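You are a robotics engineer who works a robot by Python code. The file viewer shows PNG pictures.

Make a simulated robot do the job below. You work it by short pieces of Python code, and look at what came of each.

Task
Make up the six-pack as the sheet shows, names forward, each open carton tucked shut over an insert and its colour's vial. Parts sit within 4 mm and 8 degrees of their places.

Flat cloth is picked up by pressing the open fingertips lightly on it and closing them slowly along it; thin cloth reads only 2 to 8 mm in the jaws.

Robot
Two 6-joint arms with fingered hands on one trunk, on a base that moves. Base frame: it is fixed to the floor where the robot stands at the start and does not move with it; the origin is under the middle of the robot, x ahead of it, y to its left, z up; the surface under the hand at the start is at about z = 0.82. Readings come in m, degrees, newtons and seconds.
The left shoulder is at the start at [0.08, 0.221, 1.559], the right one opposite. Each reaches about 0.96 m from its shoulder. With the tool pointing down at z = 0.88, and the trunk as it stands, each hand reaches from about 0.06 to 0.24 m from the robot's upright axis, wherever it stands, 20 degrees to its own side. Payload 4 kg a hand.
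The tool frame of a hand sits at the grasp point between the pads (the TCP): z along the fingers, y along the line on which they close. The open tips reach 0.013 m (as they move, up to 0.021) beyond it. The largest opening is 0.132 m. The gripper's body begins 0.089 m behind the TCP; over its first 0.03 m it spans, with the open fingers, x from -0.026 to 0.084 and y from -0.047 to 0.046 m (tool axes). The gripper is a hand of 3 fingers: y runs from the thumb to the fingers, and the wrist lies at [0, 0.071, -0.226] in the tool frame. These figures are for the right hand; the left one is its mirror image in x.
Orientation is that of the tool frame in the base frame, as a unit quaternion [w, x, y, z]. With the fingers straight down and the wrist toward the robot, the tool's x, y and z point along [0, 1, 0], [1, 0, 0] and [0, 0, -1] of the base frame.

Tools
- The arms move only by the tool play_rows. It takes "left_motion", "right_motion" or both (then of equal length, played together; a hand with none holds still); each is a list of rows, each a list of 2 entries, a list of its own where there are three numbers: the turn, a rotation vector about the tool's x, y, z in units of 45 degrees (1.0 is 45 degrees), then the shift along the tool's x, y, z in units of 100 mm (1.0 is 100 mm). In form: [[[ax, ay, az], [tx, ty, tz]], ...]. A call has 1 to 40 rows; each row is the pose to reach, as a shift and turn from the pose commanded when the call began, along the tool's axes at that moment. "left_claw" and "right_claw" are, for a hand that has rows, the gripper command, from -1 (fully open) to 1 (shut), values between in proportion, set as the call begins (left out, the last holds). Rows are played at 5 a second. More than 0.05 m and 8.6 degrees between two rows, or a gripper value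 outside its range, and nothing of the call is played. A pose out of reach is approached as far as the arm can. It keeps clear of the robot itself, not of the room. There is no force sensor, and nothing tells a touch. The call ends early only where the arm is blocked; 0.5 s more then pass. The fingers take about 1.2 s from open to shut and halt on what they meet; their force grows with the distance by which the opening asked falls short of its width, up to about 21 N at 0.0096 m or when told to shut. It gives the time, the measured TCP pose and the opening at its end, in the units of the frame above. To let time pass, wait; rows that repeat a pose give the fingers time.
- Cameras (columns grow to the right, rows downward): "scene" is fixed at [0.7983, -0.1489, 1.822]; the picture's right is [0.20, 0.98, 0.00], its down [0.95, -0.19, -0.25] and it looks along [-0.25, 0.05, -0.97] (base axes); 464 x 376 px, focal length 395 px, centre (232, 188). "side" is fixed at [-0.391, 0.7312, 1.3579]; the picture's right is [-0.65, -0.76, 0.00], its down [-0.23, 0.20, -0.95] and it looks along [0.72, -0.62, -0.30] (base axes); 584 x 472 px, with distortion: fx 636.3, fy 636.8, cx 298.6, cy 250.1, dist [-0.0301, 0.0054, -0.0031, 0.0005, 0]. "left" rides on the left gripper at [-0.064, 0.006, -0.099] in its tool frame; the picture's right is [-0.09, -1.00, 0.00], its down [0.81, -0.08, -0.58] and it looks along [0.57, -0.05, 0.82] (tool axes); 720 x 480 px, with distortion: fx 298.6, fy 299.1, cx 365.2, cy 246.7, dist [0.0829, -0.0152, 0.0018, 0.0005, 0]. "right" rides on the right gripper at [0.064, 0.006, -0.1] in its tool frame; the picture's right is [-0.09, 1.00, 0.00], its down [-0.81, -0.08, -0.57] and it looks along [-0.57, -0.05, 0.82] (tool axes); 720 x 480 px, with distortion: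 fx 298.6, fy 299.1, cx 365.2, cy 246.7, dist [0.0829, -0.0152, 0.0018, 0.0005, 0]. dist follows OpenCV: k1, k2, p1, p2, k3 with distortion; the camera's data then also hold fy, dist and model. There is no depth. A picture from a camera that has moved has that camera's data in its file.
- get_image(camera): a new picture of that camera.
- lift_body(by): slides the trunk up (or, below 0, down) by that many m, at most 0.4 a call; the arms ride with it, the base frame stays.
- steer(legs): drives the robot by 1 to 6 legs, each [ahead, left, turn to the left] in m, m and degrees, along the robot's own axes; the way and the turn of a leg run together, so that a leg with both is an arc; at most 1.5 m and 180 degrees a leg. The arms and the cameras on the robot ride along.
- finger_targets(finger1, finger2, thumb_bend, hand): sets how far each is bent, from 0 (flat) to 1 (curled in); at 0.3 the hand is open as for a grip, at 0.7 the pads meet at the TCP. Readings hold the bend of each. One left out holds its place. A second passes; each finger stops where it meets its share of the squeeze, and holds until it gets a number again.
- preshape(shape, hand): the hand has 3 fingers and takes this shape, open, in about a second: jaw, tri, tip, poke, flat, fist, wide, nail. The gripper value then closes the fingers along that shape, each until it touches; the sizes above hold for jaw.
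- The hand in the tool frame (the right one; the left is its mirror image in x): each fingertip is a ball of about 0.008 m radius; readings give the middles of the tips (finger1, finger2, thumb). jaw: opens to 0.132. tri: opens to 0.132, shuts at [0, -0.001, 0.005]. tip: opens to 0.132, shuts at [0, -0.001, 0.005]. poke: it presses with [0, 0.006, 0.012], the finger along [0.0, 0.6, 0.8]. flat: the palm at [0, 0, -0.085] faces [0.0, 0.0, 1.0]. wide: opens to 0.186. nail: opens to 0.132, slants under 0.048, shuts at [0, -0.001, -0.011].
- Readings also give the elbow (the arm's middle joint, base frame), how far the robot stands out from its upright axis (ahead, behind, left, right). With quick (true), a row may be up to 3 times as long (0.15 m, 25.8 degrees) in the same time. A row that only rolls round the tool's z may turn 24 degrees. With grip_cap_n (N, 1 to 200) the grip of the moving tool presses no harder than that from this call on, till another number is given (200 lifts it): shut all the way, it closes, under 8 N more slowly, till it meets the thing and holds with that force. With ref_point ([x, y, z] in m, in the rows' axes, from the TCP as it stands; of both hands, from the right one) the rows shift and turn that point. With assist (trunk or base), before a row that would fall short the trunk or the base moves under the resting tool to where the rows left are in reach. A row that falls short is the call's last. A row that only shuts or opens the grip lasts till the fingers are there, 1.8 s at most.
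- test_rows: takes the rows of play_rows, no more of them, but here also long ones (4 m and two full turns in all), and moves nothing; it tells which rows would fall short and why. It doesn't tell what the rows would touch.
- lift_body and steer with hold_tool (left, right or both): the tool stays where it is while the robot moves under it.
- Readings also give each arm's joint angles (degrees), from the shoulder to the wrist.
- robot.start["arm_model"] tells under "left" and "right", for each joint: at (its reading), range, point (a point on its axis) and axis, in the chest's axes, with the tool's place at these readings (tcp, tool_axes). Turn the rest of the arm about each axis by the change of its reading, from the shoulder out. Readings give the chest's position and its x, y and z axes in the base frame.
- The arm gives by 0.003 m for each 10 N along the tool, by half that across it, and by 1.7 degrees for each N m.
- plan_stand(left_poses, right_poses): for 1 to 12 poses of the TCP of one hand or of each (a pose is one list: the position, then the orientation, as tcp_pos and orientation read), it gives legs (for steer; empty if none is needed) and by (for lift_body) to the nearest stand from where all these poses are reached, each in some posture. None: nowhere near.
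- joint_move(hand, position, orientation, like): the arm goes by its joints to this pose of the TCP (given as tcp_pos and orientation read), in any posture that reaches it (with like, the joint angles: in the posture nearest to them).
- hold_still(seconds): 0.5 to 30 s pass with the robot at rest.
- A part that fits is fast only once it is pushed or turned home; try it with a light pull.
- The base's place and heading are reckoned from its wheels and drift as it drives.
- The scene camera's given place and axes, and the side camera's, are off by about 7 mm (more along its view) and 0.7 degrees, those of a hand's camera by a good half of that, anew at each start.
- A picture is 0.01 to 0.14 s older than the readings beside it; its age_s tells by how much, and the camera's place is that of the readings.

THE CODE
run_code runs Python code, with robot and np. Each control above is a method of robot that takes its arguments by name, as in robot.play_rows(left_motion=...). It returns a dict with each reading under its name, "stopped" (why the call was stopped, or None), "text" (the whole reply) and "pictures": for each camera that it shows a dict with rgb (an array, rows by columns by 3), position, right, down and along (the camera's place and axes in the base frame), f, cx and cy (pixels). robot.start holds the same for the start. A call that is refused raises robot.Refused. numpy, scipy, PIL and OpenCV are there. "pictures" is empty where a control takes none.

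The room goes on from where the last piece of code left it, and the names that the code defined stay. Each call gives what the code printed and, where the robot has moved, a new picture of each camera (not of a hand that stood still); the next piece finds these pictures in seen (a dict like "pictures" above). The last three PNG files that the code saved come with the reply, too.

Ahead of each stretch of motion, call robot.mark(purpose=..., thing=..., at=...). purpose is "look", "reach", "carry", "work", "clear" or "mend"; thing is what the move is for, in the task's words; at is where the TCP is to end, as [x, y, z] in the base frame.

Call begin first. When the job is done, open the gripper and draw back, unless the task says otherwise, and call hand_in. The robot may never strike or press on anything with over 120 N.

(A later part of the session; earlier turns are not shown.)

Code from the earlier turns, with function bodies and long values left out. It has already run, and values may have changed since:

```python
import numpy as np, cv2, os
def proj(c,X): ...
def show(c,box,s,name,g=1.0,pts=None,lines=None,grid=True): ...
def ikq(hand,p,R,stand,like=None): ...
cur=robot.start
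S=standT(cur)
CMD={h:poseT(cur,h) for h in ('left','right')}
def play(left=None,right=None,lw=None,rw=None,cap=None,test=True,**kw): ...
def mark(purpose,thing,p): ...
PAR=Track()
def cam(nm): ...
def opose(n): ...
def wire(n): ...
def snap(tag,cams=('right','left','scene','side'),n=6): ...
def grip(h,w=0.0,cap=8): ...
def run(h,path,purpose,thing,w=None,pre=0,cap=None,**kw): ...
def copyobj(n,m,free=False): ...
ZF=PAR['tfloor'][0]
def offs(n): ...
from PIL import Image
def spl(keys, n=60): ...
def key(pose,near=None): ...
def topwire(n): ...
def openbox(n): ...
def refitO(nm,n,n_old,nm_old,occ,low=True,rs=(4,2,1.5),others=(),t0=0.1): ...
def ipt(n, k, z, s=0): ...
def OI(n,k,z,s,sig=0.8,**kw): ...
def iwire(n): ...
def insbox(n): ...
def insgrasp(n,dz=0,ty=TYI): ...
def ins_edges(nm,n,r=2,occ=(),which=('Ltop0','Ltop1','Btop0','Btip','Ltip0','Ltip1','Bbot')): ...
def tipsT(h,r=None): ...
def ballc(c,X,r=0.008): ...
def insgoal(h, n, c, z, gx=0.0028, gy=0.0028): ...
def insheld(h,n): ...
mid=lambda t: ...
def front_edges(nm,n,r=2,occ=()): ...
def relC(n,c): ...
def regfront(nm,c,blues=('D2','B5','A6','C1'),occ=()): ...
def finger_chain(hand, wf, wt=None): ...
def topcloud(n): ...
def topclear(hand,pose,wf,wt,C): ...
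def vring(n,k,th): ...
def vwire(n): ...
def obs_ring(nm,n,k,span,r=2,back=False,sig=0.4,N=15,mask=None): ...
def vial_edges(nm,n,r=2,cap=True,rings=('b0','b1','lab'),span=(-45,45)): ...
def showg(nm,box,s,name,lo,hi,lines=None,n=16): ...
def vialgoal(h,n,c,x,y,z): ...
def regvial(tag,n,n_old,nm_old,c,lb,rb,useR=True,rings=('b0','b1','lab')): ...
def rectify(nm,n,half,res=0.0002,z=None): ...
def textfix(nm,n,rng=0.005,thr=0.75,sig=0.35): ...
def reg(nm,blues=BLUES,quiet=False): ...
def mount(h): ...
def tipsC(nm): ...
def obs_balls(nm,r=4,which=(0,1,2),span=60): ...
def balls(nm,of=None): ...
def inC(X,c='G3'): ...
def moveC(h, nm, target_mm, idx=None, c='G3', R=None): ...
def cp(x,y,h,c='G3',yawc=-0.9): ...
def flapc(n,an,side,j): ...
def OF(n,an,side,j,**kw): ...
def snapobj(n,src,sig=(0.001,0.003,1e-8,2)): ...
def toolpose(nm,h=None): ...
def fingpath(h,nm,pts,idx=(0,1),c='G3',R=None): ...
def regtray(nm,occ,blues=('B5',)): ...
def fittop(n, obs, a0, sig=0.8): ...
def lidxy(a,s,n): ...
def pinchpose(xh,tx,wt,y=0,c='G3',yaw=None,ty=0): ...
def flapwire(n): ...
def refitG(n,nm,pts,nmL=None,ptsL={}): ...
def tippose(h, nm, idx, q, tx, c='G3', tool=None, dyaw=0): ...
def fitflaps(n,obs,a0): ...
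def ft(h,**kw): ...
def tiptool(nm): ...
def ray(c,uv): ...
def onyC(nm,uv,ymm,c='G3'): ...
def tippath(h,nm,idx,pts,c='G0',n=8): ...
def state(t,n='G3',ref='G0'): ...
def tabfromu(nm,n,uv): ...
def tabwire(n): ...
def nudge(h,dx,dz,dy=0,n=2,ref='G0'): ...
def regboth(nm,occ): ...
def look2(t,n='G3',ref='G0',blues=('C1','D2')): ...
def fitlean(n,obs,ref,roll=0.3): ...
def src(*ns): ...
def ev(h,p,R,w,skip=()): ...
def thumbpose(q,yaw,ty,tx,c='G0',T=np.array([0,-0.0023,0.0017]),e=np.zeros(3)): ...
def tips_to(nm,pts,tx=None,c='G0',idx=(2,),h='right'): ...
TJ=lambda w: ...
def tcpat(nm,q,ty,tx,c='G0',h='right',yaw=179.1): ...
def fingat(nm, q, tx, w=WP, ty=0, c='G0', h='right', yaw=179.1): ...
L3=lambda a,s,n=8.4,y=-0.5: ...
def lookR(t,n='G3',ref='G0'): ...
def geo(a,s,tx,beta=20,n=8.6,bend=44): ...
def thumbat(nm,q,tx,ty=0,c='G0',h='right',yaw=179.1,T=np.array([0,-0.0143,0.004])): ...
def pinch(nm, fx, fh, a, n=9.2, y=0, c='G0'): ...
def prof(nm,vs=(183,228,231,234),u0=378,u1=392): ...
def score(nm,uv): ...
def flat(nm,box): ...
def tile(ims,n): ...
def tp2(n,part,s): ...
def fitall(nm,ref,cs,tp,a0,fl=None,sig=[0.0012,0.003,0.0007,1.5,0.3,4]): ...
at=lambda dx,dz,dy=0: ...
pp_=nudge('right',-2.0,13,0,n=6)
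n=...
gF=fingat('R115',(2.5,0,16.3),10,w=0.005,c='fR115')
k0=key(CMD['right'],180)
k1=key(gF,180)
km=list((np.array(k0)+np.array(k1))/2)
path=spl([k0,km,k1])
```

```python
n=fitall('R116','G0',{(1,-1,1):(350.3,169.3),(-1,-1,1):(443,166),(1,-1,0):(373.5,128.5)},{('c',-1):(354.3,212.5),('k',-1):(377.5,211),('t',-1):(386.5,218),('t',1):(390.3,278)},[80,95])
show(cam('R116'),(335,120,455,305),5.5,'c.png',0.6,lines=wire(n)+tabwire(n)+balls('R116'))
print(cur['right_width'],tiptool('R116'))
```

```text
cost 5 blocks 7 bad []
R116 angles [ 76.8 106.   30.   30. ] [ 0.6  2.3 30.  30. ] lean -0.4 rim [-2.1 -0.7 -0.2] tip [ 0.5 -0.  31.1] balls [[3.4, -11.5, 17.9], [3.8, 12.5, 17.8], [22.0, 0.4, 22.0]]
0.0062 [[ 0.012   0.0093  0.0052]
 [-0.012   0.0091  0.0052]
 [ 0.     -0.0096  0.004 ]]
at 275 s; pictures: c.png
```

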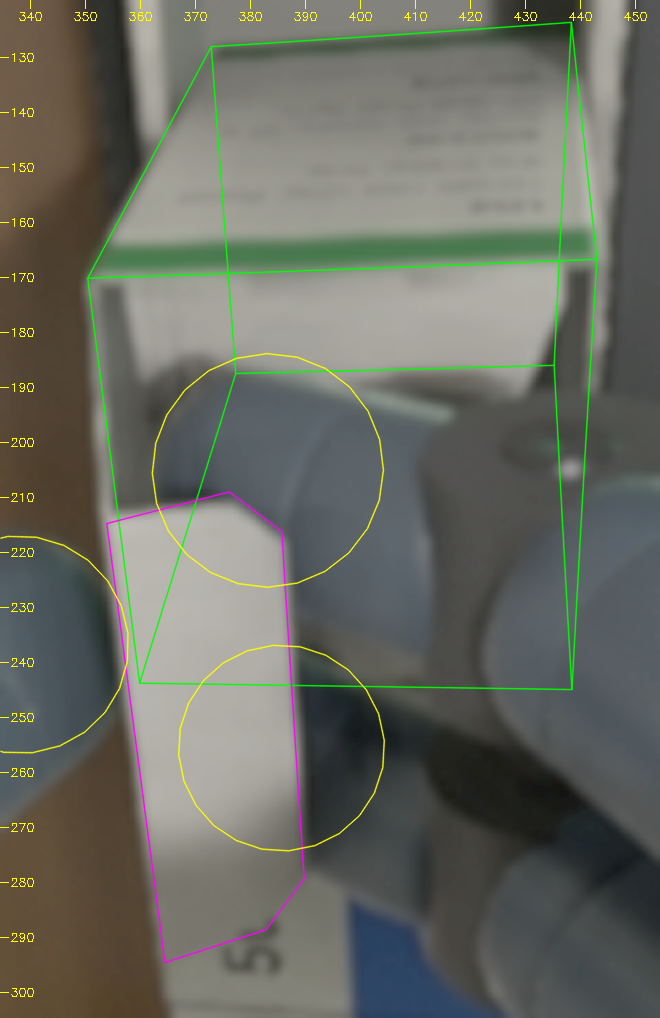

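```python
snap(116,('left','side'),n=14)
u=proj(cam('L116'),[opose('G0')[0]+[0,0,0.09]])[0];print(u)
show(cam('L116'),(0,0,720,480),1.4,'a.png',0.8,lines=wire('G0'))
u=proj(cam('SD116'),[opose('G0')[0]+[0,0,0.09]])[0]
show(cam('SD116'),(u[0]-25,u[1]-25,u[0]+25,u[1]+25),16,'b.png',0.7)
```

```text
[198.8003 563.2206]
at 275 s; pictures: a.png, b.png
```

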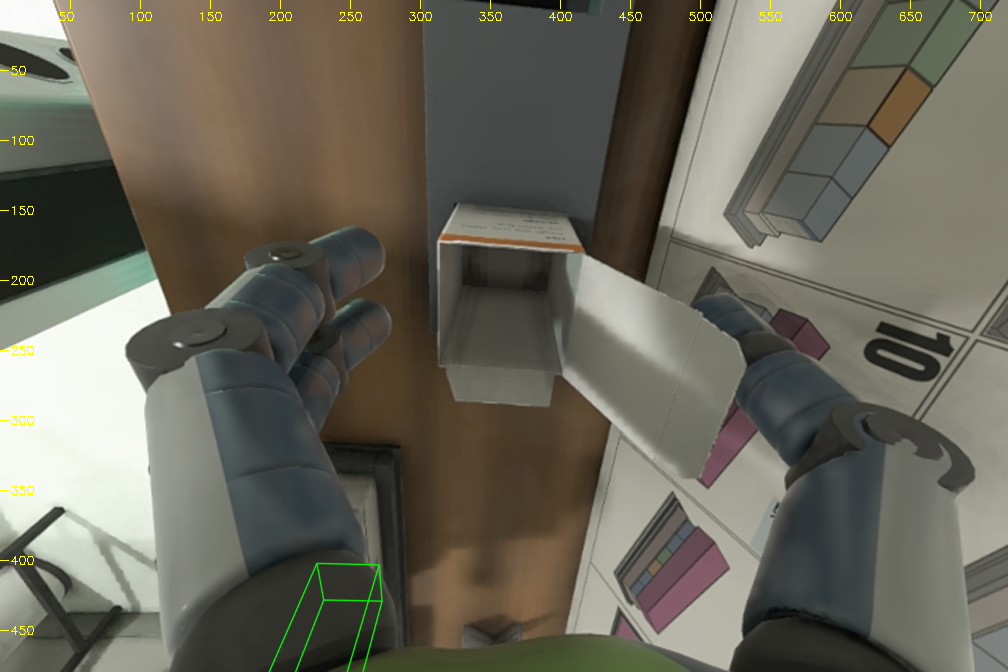

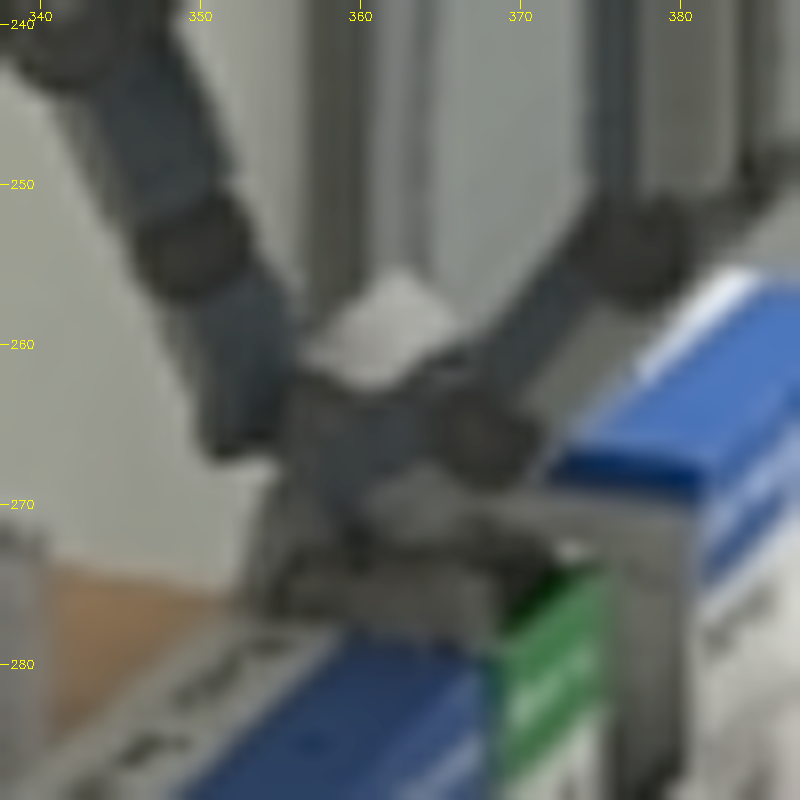

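```python
a=np.radians(76.4);pp_=nudge('right',-5.5*np.cos(a),5.5*np.sin(a),0,n=3)
mark('mend','green carton tab',pp_[-1][0])
play(right=pp_)
lookR(117);snap(117,('side',),n=14)
Image.fromarray(tile([show(cam(n),(340,155,420,305),6.5,None,0.6) for n in ('R116','R117')],2)).save('a.png')
Image.fromarray(tile([show(cam(n),(345,245,385,285),16,None,0.7) for n in ('SD116','SD117')],2)).save('b.png')
```

```text
t 275.8 stopped None stand [  0.0668  -0.2351 -23.8      1.5589]
  left [ 0.4502 -0.1206  0.8856] err mm [-1.   0.3 -1.4] deg [0.47 0.05 0.02] w 0.0915 q [  -2.2  -30.8  109.   -28.1  -45.9 -143.1]
  right [ 0.363  -0.3463  0.9256] err mm [ 1.5 -1.3 -1. ] deg [-0.22 -0.05 -0.02] w 0.004 q [ -55.7  -20.8  107.2  -34.7  -46.8 -132.5]
cost 7 blocks 6 bad []
R117 [-0.5   0.09  0.08  0.07  0.    0.09]
[[ -0.1 -12.6  22.9]
 [  1.1  11.4  23. ]
 [ 21.5  -0.7  27.7]] [0.69, 0.68, 0.68] [[0.0128, 0.0103, 0.0054], [-0.0119, 0.0093, 0.0058], [0.0004, -0.0117, 0.004]]
at 276 s; pictures: scene, right, side, a.png, b.png
```

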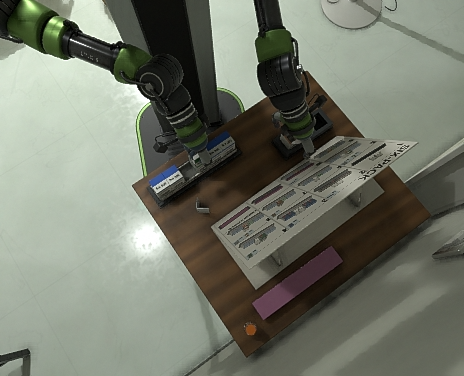

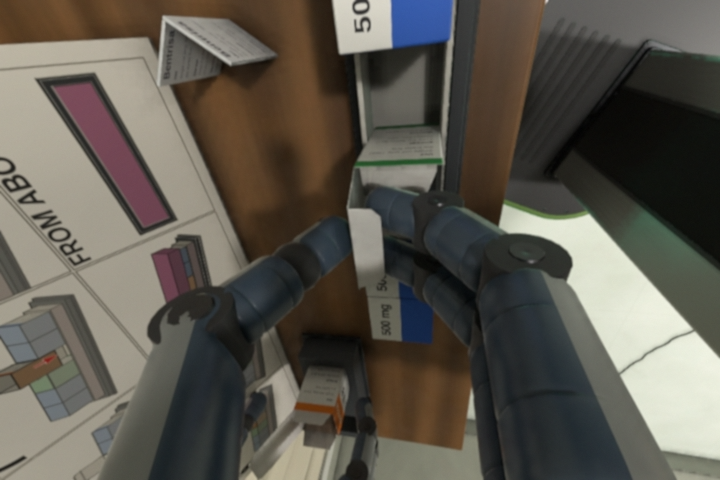

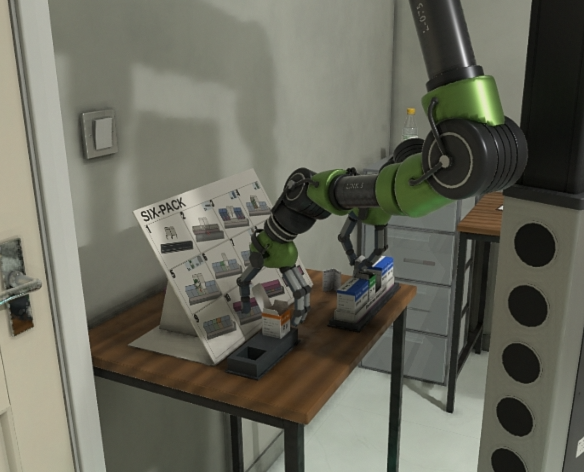

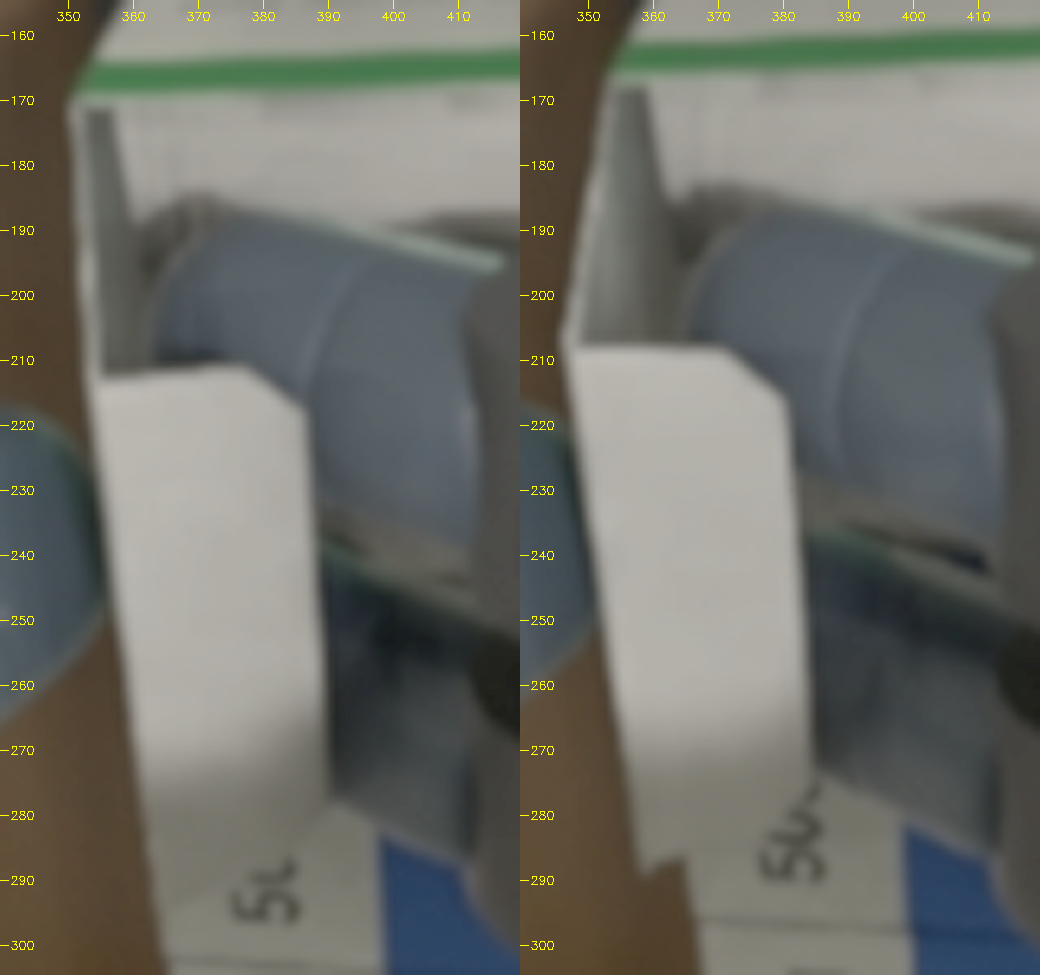

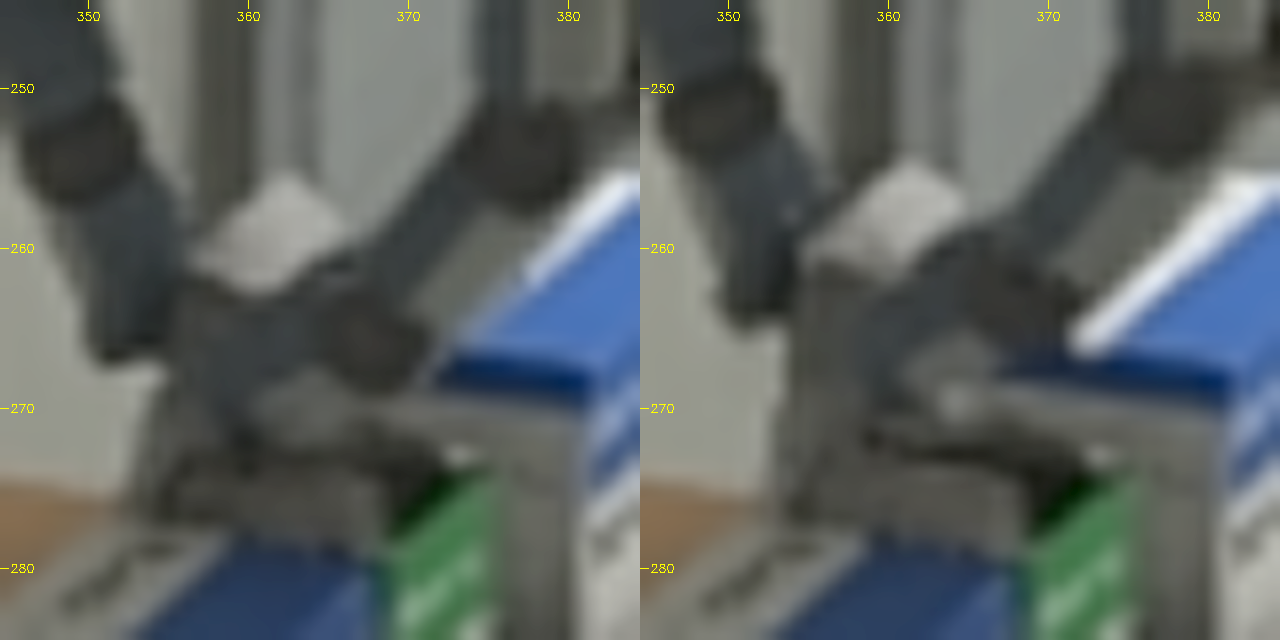

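```python
n=fitall('R117','G0',{(1,-1,1):(352.7,166),(-1,-1,1):(442.5,162.7),(1,-1,0):(373.5,126.5)},{('c',-1):(346,208),('k',-1):(371,208.2),('t',-1):(380.5,216),('t',1):(384.8,273.5),('c',1):(358,290)},[80,95])
a=np.radians(79);pp_=nudge('right',-3.5*np.cos(a)-0.5,3.5*np.sin(a),0,n=2)
mark('mend','green carton tab',pp_[-1][0])
play(right=pp_)
lookR(118);snap(118,('side',),n=14)
Image.fromarray(tile([show(cam(n),(335,120,455,305),5.5,None,0.6) for n in ('R117','R118')],2)).save('a.png')
Image.fromarray(tile([show(cam(n),(345,245,385,285),16,None,0.7) for n in ('SD117','SD118')],2)).save('b.png')
```

```text
cost 5 blocks 8 bad []
R117 angles [ 82.6 100.3  30.   30. ] [ 0.6  2.6 30.  30. ] lean -1.0 rim [-2.3 -0.7  0.2] tip [ 3.4 -0.  33.8] balls [[2.6, -11.9, 22.7], [3.8, 12.1, 22.8], [24.3, -0.1, 27.1]]
t 276.5 stopped None stand [  0.0668  -0.2351 -23.8      1.5589]
  left [ 0.4502 -0.1207  0.8856] err mm [-1.   0.2 -1.4] deg [0.47 0.05 0.02] w 0.0915 q [  -2.2  -30.8  109.   -28.1  -45.8 -143.1]
  right [ 0.3607 -0.3472  0.928 ] err mm [ 0.3 -2.2 -2.1] deg [-0.22 -0.05 -0.02] w 0.004 q [ -55.8  -21.1  107.8  -34.6  -47.1 -132.6]
cost 9 blocks 6 bad []
R118 [-0.17  0.57 -0.53  0.08 -0.    0.04]
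[[ -1.9 -13.1  25.3]
 [ -0.8  10.9  25.3]
 [ 19.6  -1.1  30.1]] [0.69, 0.68, 0.68] [[0.0128, 0.0103, 0.0054], [-0.0119, 0.0093, 0.0058], [0.0004, -0.0117, 0.004]]
at 277 s; pictures: scene, side, a.png, b.png
```

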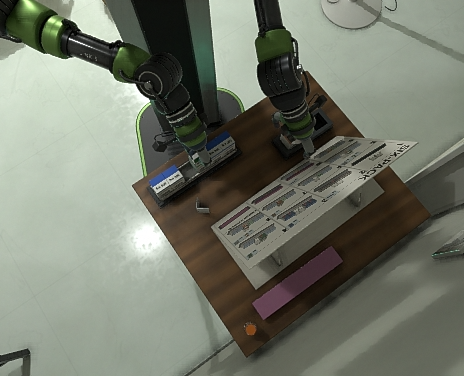

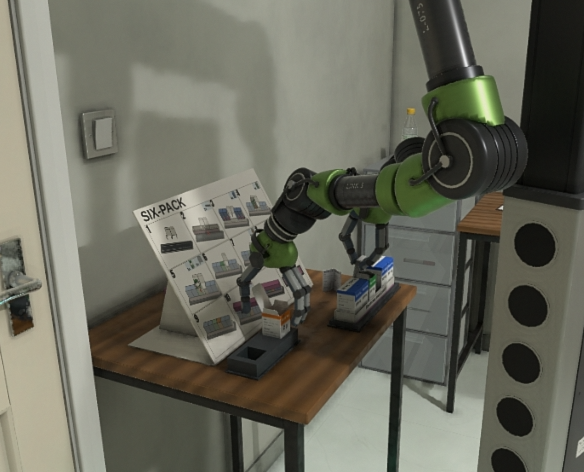

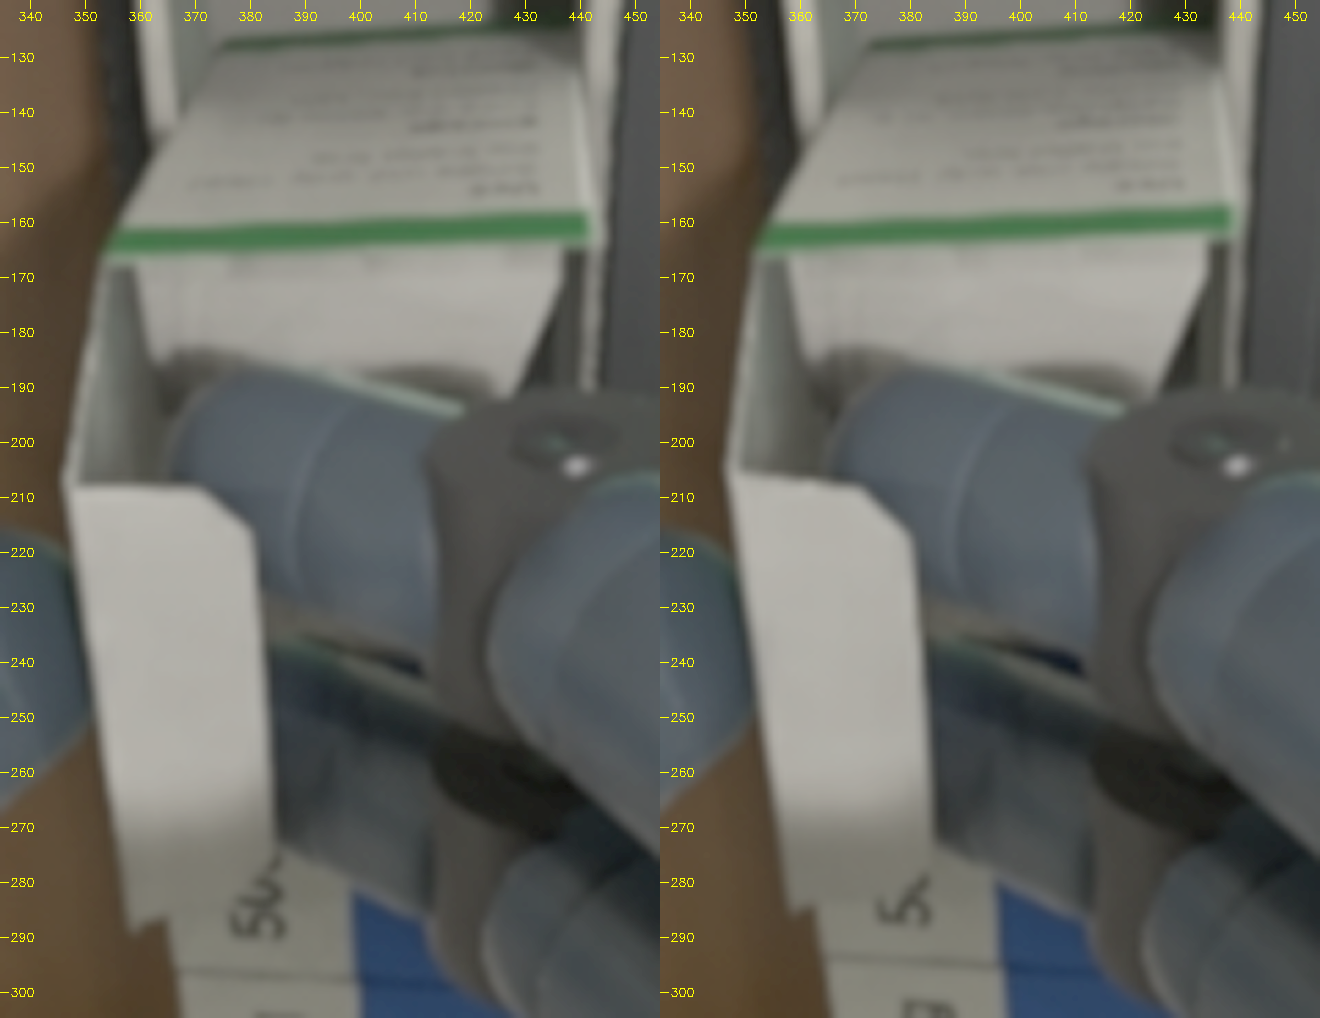

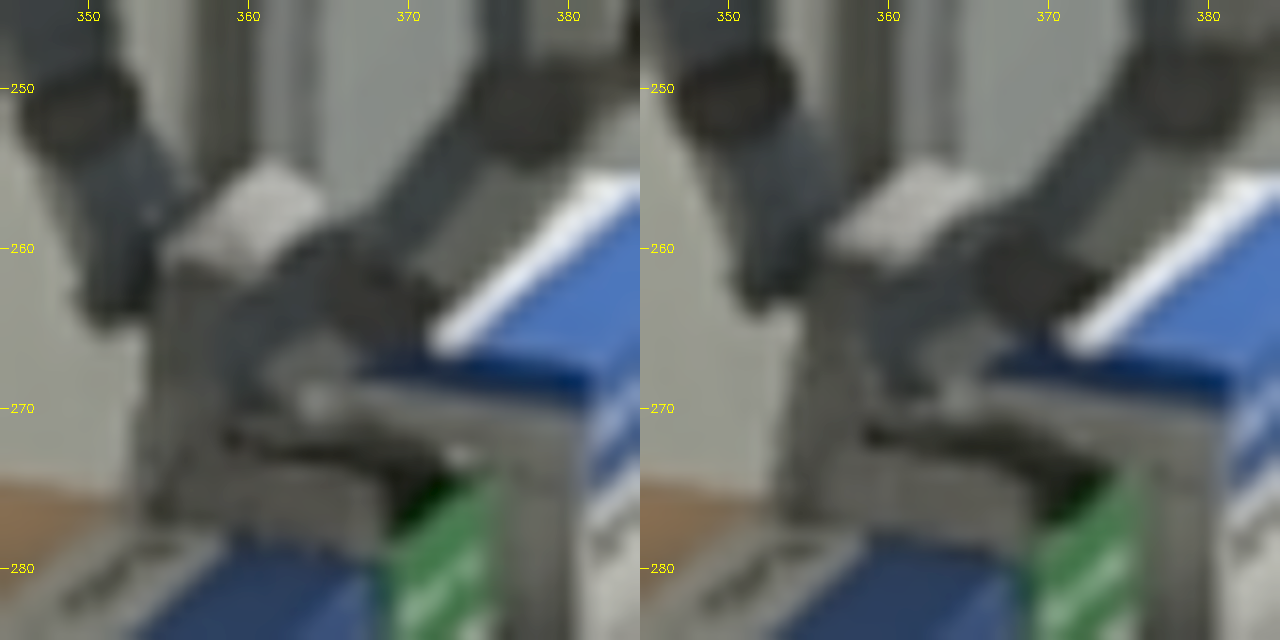

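```python
n=fitall('R118','G0',{(1,-1,1):(351.3,165.8),(-1,-1,1):(439.5,162),(1,-1,0):(372,126.7)},{('c',-1):(346,205.8),('k',-1):(371.3,208.2),('t',-1):(380.5,217.3),('t',1):(384.7,273),('c',1):(357.7,286)},[80,90])
def upright(n,ref='G0'):
    copyobj(ref,n);PAR['o_'+ref][2]=PAR['o_T'][2]+ZF;PAR['o_'+ref][4:]=0;PAR['o_'+ref][3]=-0.9
upright(n);print((offs('G0')*1000).round(1),inC(tipsC('R118'),'G0'))
W_=0.016
pts=[((-3.5,21),10),((-6.5,15.5),11),((-10.5,11.8),12),((-13.5,10.3),12),((-17,10.2),13),((-22,10.0),19),((-28,9.8),22),((-33,8.5),21),((-36,7.5),19)]
g=[fingat('R118',(q[0],0,q[1]),tx,w=W_) for q,tx in pts]
for q,tx in pts:
    th=np.array(q)+33*np.array([np.cos(np.radians(tx+2.1)),np.sin(np.radians(tx+2.1))]);v=np.array([18.95-th[0],th[1]]);D=np.hypot(*v)
    print(q,th.round(1),'lid',round(np.degrees(np.arctan2(v[1],v[0])-np.arcsin(8.5/D)),1))
mark('mend','green carton lid',g[-1][0])
play(right=g,rw=W_,cap=8)
lookR(119)
show(cam('R119'),(260,110,480,320),4.5,'c.png',0.6,lines=wire('G0')[1:2])
```

```text
cost 7 blocks 8 bad [(('R118', 'fR118', 't', 1), array([-0.3,  3.4]))]
R118 angles [82. 88. 30. 30.] [ 0.6  3.  30.  30. ] lean -1.2 rim [-3.  -0.6 -0. ] tip [ 2.5  0.  36. ] balls [[1.6, -12.5, 25.3], [2.7, 11.5, 25.3], [23.3, -0.6, 29.7]]
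[ 0.3 18.3  3. ] [[ -0.4 -12.3  25.3]
 [  0.7  11.7  25.3]
 [ 21.2  -0.4  30.1]]
(-3.5, 21) [28.8 27.9] lid 92.7
(-6.5, 15.5) [25.6 23. ] lid 85.4
(-10.5, 11.8) [21.5 19.8] lid 72.2
(-13.5, 10.3) [18.5 18.3] lid 61.0
(-17, 10.2) [14.9 18.8] lid 51.5
(-22, 10.0) [ 8.8 21.9] lid 44.5
(-28, 9.8) [ 2.1 23.3] lid 36.9
(-33, 8.5) [-2.6 21.4] lid 28.6
(-36, 7.5) [-5.2 19.4] lid 22.8
t 278.9 stopped None stand [  0.0668  -0.2351 -23.8      1.5589]
  left [ 0.4501 -0.1207  0.8856] err mm [-1.1  0.2 -1.4] deg [0.47 0.05 0.02] w 0.0915 q [  -2.2  -30.8  109.   -28.1  -45.9 -143.1]
  right [ 0.3297 -0.3451  0.9152] err mm [ 0.8 -0.9 -0.4] deg [ 0.16 -0.38 -0.22] w 0.0153 q [ -66.4  -27.3  106.1  -57.3  -44.5 -106.1]
cost 25 blocks 7 bad []
R119 [-0.45  0.48  0.14  0.04 -0.04  0.2 ]
[[-35.6 -10.2   9.2]
 [-35.   13.8   9.4]
 [ -4.9   1.6  21. ]] [0.65, 0.65, 0.65] [[0.0122, 0.0162, 0.0059], [-0.0124, 0.0158, 0.006], [0.0003, -0.0166, 0.0038]]
at 279 s; pictures: scene, right, side, c.png
```

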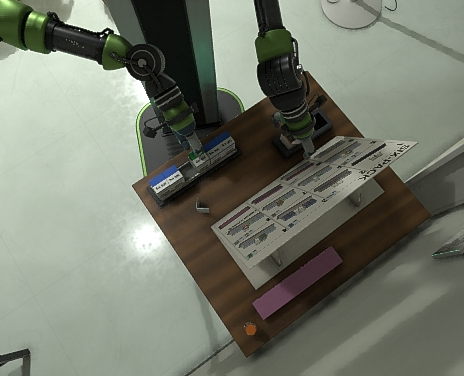

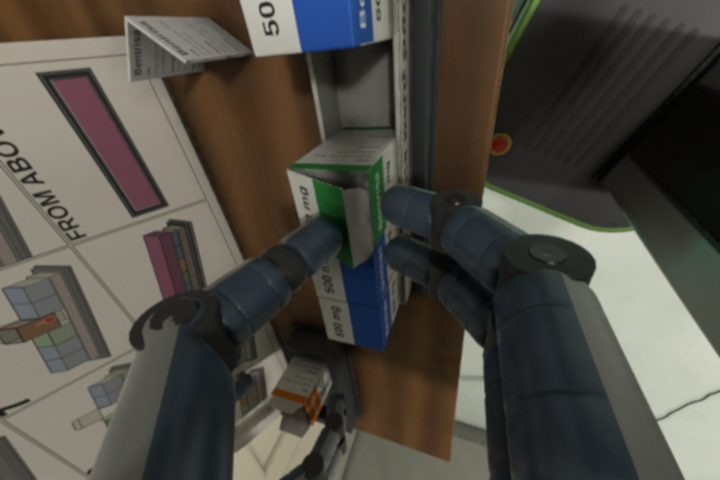

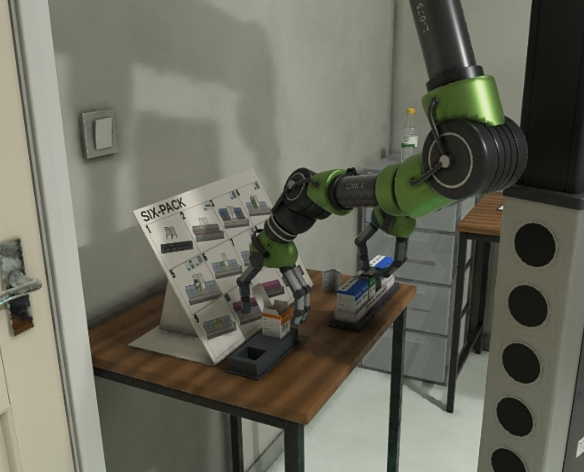

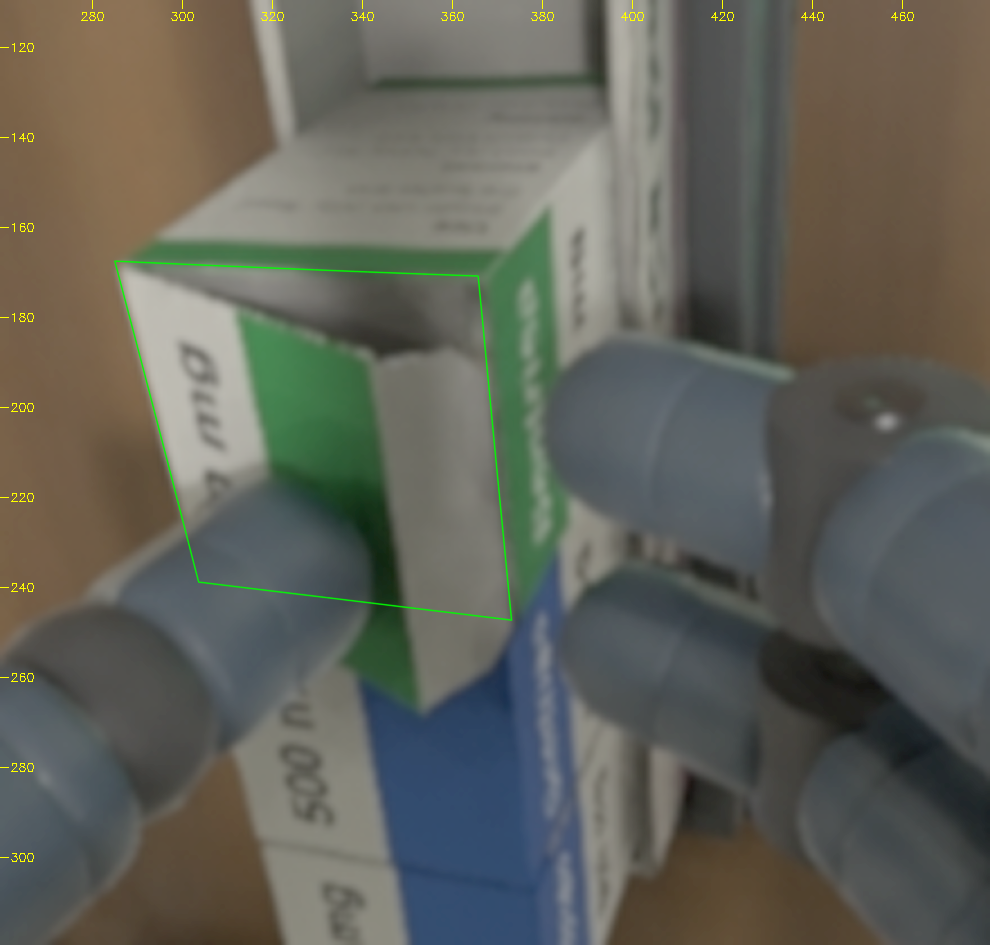

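```python
n=fitall('R119','G0',{(1,-1,1):(285,167.3),(-1,-1,1):(367.3,170.7),(1,-1,0):(342,127)},{('c',-1):(341.7,189.7),('c',1):(353,268.5),('k',-1):(360,186.5),('t',-1):(367.5,192),('t',1):(372.5,252),('k',1):(368,259.5)},[27,80])
Image.fromarray(tile([show(cam('R119'),(325,160,395,280),8,None,0.6),show(cam('R119'),(325,160,395,280),8,None,0.6,lines=wire(n)+tabwire(n))],2)).save('a.png')
print(inC(cam('R119')['position'],n))
```

```text
cost 8 blocks 9 bad [(('R119', 'fR119', 't', 1), array([ 0.4, -2.9]))]
R119 angles [27.6 79.3 30.  30. ] [ 0.6  2.2 30.  30. ] lean -0.9 rim [-0.7 -0.2  0.5] tip [-21.3  -0.    8.6] balls [[-34.7, -10.2, 9.2], [-34.3, 13.8, 9.3], [-3.9, 1.8, 20.5]]
[-58.3 -63.3 109.4]
at 279 s; pictures: a.png
```

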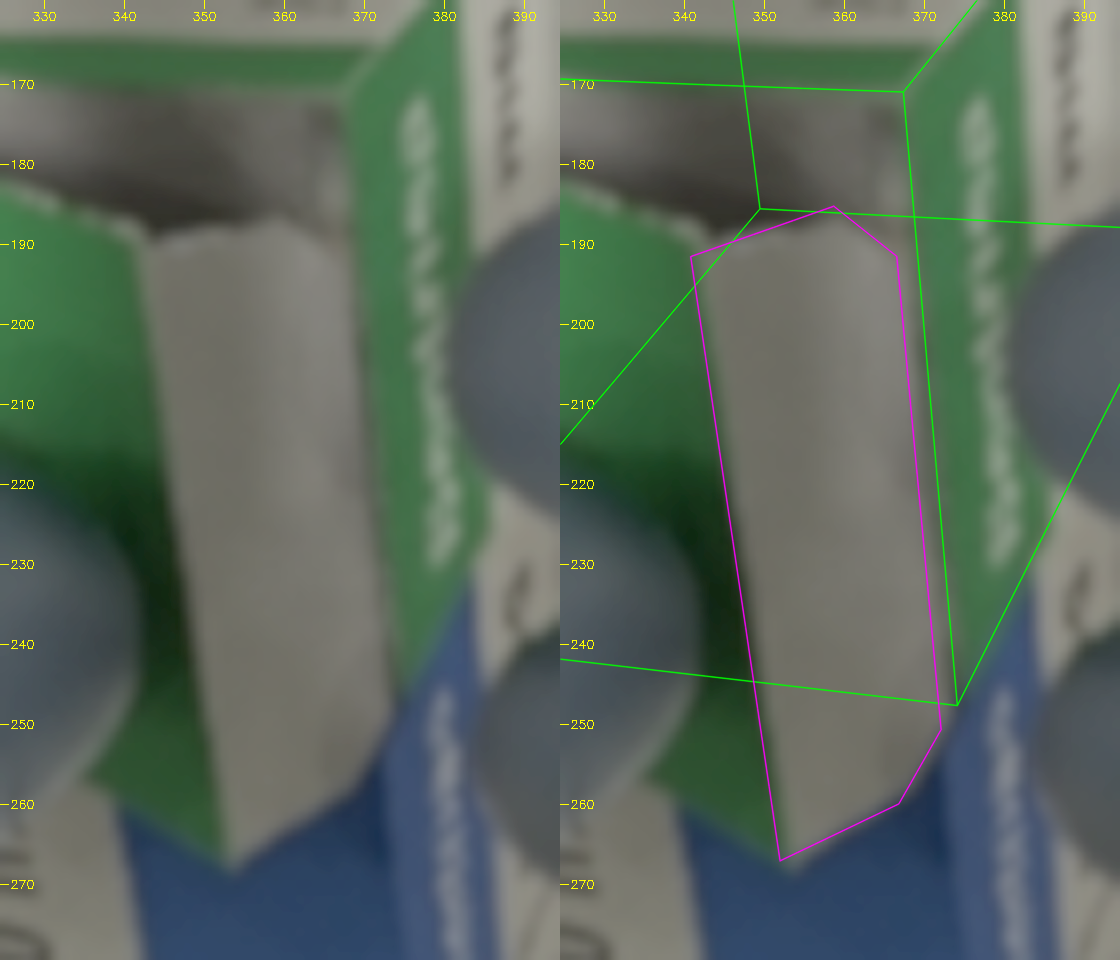

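```python
upright('fR119');print((offs('G0')*1000).round(1),inC(tipsC('R119'),'G0'))
def pinchw(nm,fx,fh,a,sep,w,n=8.7,y=0,c='G0'):
    from scipy.optimize import brentq
    s=brentq(lambda s:np.linalg.norm(lidxy(a,s,n)-[fx,fh])-sep,5,40);th=lidxy(a,s,n);tx=np.degrees(np.arctan2(th[1]-fh,th[0]-fx))-np.degrees(1.2/sep)
    return fingat(nm,(fx,y,fh),tx,w=w,c=c),round(s,1),round(tx,1)
P_=[pinchw('R119',fx,fh,a,32.6,0.016,y=y) for fx,fh,a,y in ((-33,9.8,26.5,1),(-30.5,10.3,25.5,0.3),(-28.5,10.5,24.5,0),(-27.0,10.5,24,0))];print([x[1:] for x in P_])
g=[x[0] for x in P_]
mark('mend','green carton tab',g[-1][0])
play(right=g)
lookR(120)
show(cam('R120'),(280,110,500,320),4.5,'c.png',0.6,lines=wire('G0')[1:2])
```

```text
[ 0.6 18.3  3. ] [[-35.9 -10.1   9.2]
 [-35.3  13.9   9.4]
 [ -5.2   1.7  21. ]]
[(27.9, np.float64(16.5)), (23.9, np.float64(11.8)), (20.9, np.float64(8.7)), (18.9, np.float64(7.0))]
t 280.1 stopped None stand [  0.0668  -0.2351 -23.8      1.5589]
  left [ 0.4502 -0.1207  0.8856] err mm [-1.   0.2 -1.4] deg [0.47 0.05 0.02] w 0.0915 q [  -2.2  -30.8  109.   -28.1  -45.9 -143.1]
  right [ 0.3413 -0.3482  0.913 ] err mm [ 2.  -2.1 -0.8] deg [ 0.16 -0.34 -0.02] w 0.0153 q [ -56.7  -22.2  106.7  -33.4  -47.6 -131.6]
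cost 12 blocks 8 bad []
R120 [-0.77 -0.41 -0.84 -0.03  0.05  0.08]
[[-27.  -13.1   9.3]
 [-26.5  10.9   9.4]
 [  5.5  -1.3  14.4]] [0.65, 0.65, 0.65] [[0.0122, 0.0162, 0.0059], [-0.0124, 0.0158, 0.006], [0.0003, -0.0166, 0.0038]]
at 280 s; pictures: scene, right, side, c.png
```

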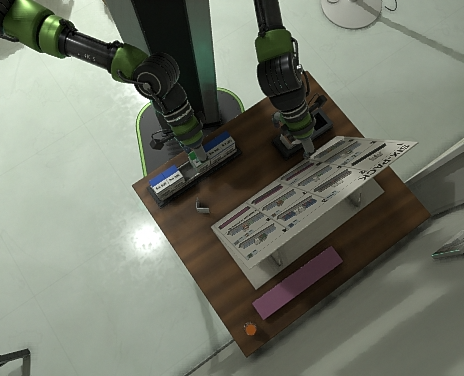

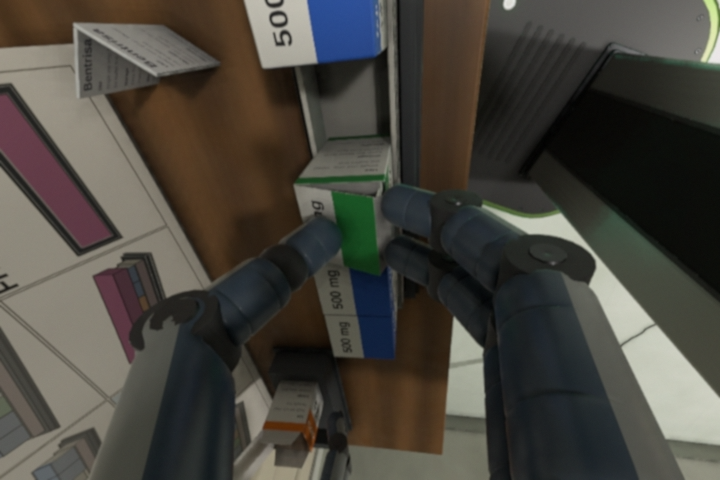

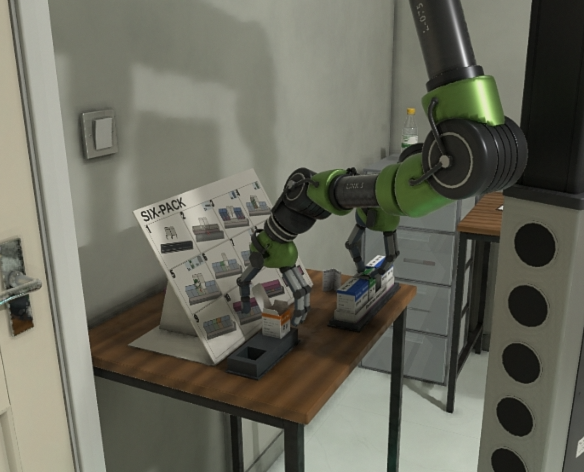

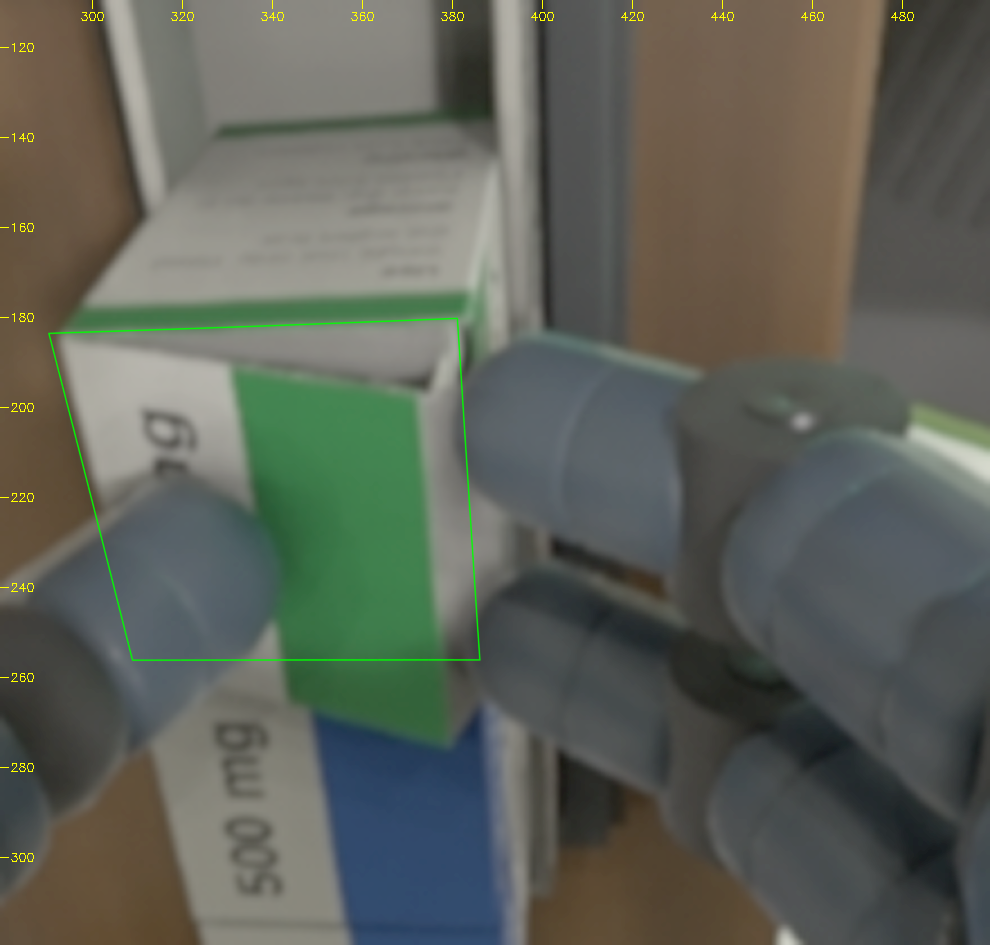

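```python
n=fitall('R120','G0',{(1,-1,1):(292.3,183.7),(-1,-1,1):(383.5,180),(1,-1,0):(327,137.8)},{('c',-1):(372.3,197),('c',1):(379.3,276)},[20,85])
print(inC(cam('R120')['position'],n))
im=cam('R120')['rgb'].astype(float)
for v in (226,229,232): print(v,im[v-1:v+2,374:402].mean((0,2)).round(0))
for b in (75,80,85,90,95,100):
    PAR['a_'+n][1]=b;q=proj(cam('R120'),[tp2(n,'t',-1)*(1-t)+tp2(n,'t',1)*t for t in np.linspace(0,1,9)]);print(b,np.interp(229,q[:,1],q[:,0]).round(1),inC((tp2(n,'t',1)+tp2(n,'t',-1))/2,n))
PAR['a_'+n][1]=85
Image.fromarray(tile([show(cam('R120'),(360,170,410,285),9,None,0.6),show(cam('R120'),(360,170,410,285),9,None,0.6,lines=wire(n)+tabwire(n)+balls('R120'))],2)).save('a.png')
```

```text
cost 0 blocks 5 bad []
R120 angles [22.5 85.  30.  30. ] [ 0.8 30.  30.  30. ] lean -0.6 rim [-1.   0.1  0.1] tip [-20.9  -0.    4.4] balls [[-26.0, -13.1, 9.6], [-25.4, 10.9, 9.6], [6.6, -1.4, 14.3]]
[-28.8 -66.1 112.5]
226 [59. 75. 88. 90. 88. 87. 84. 82. 81. 81. 81. 82. 83. 84. 85. 83. 78. 70. 62. 54. 47. 44. 46. 47. 48. 50. 51. 48.]
229 [56. 72. 87. 91. 91. 91. 90. 88. 87. 86. 87. 86. 86. 86. 85. 83. 77. 68. 58. 52. 43. 34. 33. 33. 37. 48. 53. 46.]
232 [53. 67. 83. 90. 91. 92. 93. 92. 91. 90. 90. 89. 87. 86. 84. 83. 78. 66. 56. 50. 42. 34. 33. 33. 34. 41. 47. 42.]
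75 394.1 [-22.6  -0.    5.4]
80 392.3 [-21.8   0.    4.9]
85 390.4 [-20.9  -0.    4.4]
90 388.3 [-20.1  -0.    4. ]
95 386.2 [-19.1   0.    3.6]
100 384.1 [-18.2   0.    3.4]
at 280 s; pictures: a.png
```

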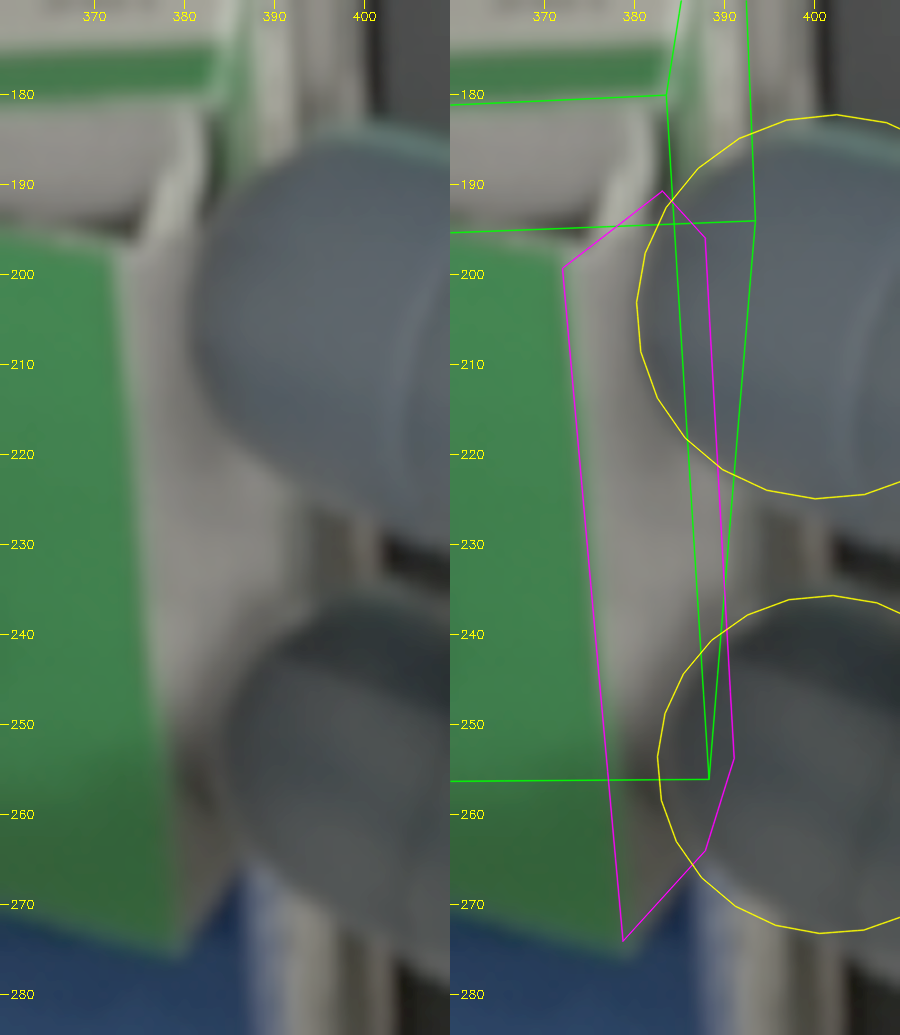

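```python
pp_=nudge('right',1.4,-0.5,0.5,n=2)
mark('mend','green carton tab',pp_[-1][0])
play(right=pp_)
lookR(121)
im=cam('R121')['rgb'].astype(float)
for v in (229,): print(v,im[v-1:v+2,374:402].mean((0,2)).round(0))
show(cam('R121'),(280,120,420,290),6,'c.png',0.6)
```

```text
t 280.9 stopped None stand [  0.0668  -0.2351 -23.8      1.5589]
  left [ 0.4501 -0.1207  0.8856] err mm [-1.1  0.2 -1.4] deg [0.47 0.05 0.02] w 0.0915 q [  -2.2  -30.8  109.   -28.1  -45.9 -143.1]
  right [ 0.3427 -0.3453  0.9116] err mm [ 2.   0.3 -1.7] deg [ 0.16 -0.34 -0.02] w 0.0153 q [ -56.6  -21.9  106.5  -33.3  -47.6 -131.8]
cost 19 blocks 8 bad []
R121 [-0.61  0.44 -1.18  0.03  0.05  0.09]
[[-24.8 -12.5   9.3]
 [-24.3  11.5   9.4]
 [  7.7  -0.7  14.4]] [0.65, 0.65, 0.65] [[0.0122, 0.0162, 0.0059], [-0.0124, 0.0158, 0.006], [0.0003, -0.0166, 0.0038]]
229 [49. 49. 49. 51. 66. 88. 95. 90. 87. 86. 85. 84. 83. 83. 78. 62. 41. 41. 52. 60. 69. 79. 81. 68. 46. 32. 30. 32.]
at 281 s; pictures: scene, side, c.png
```

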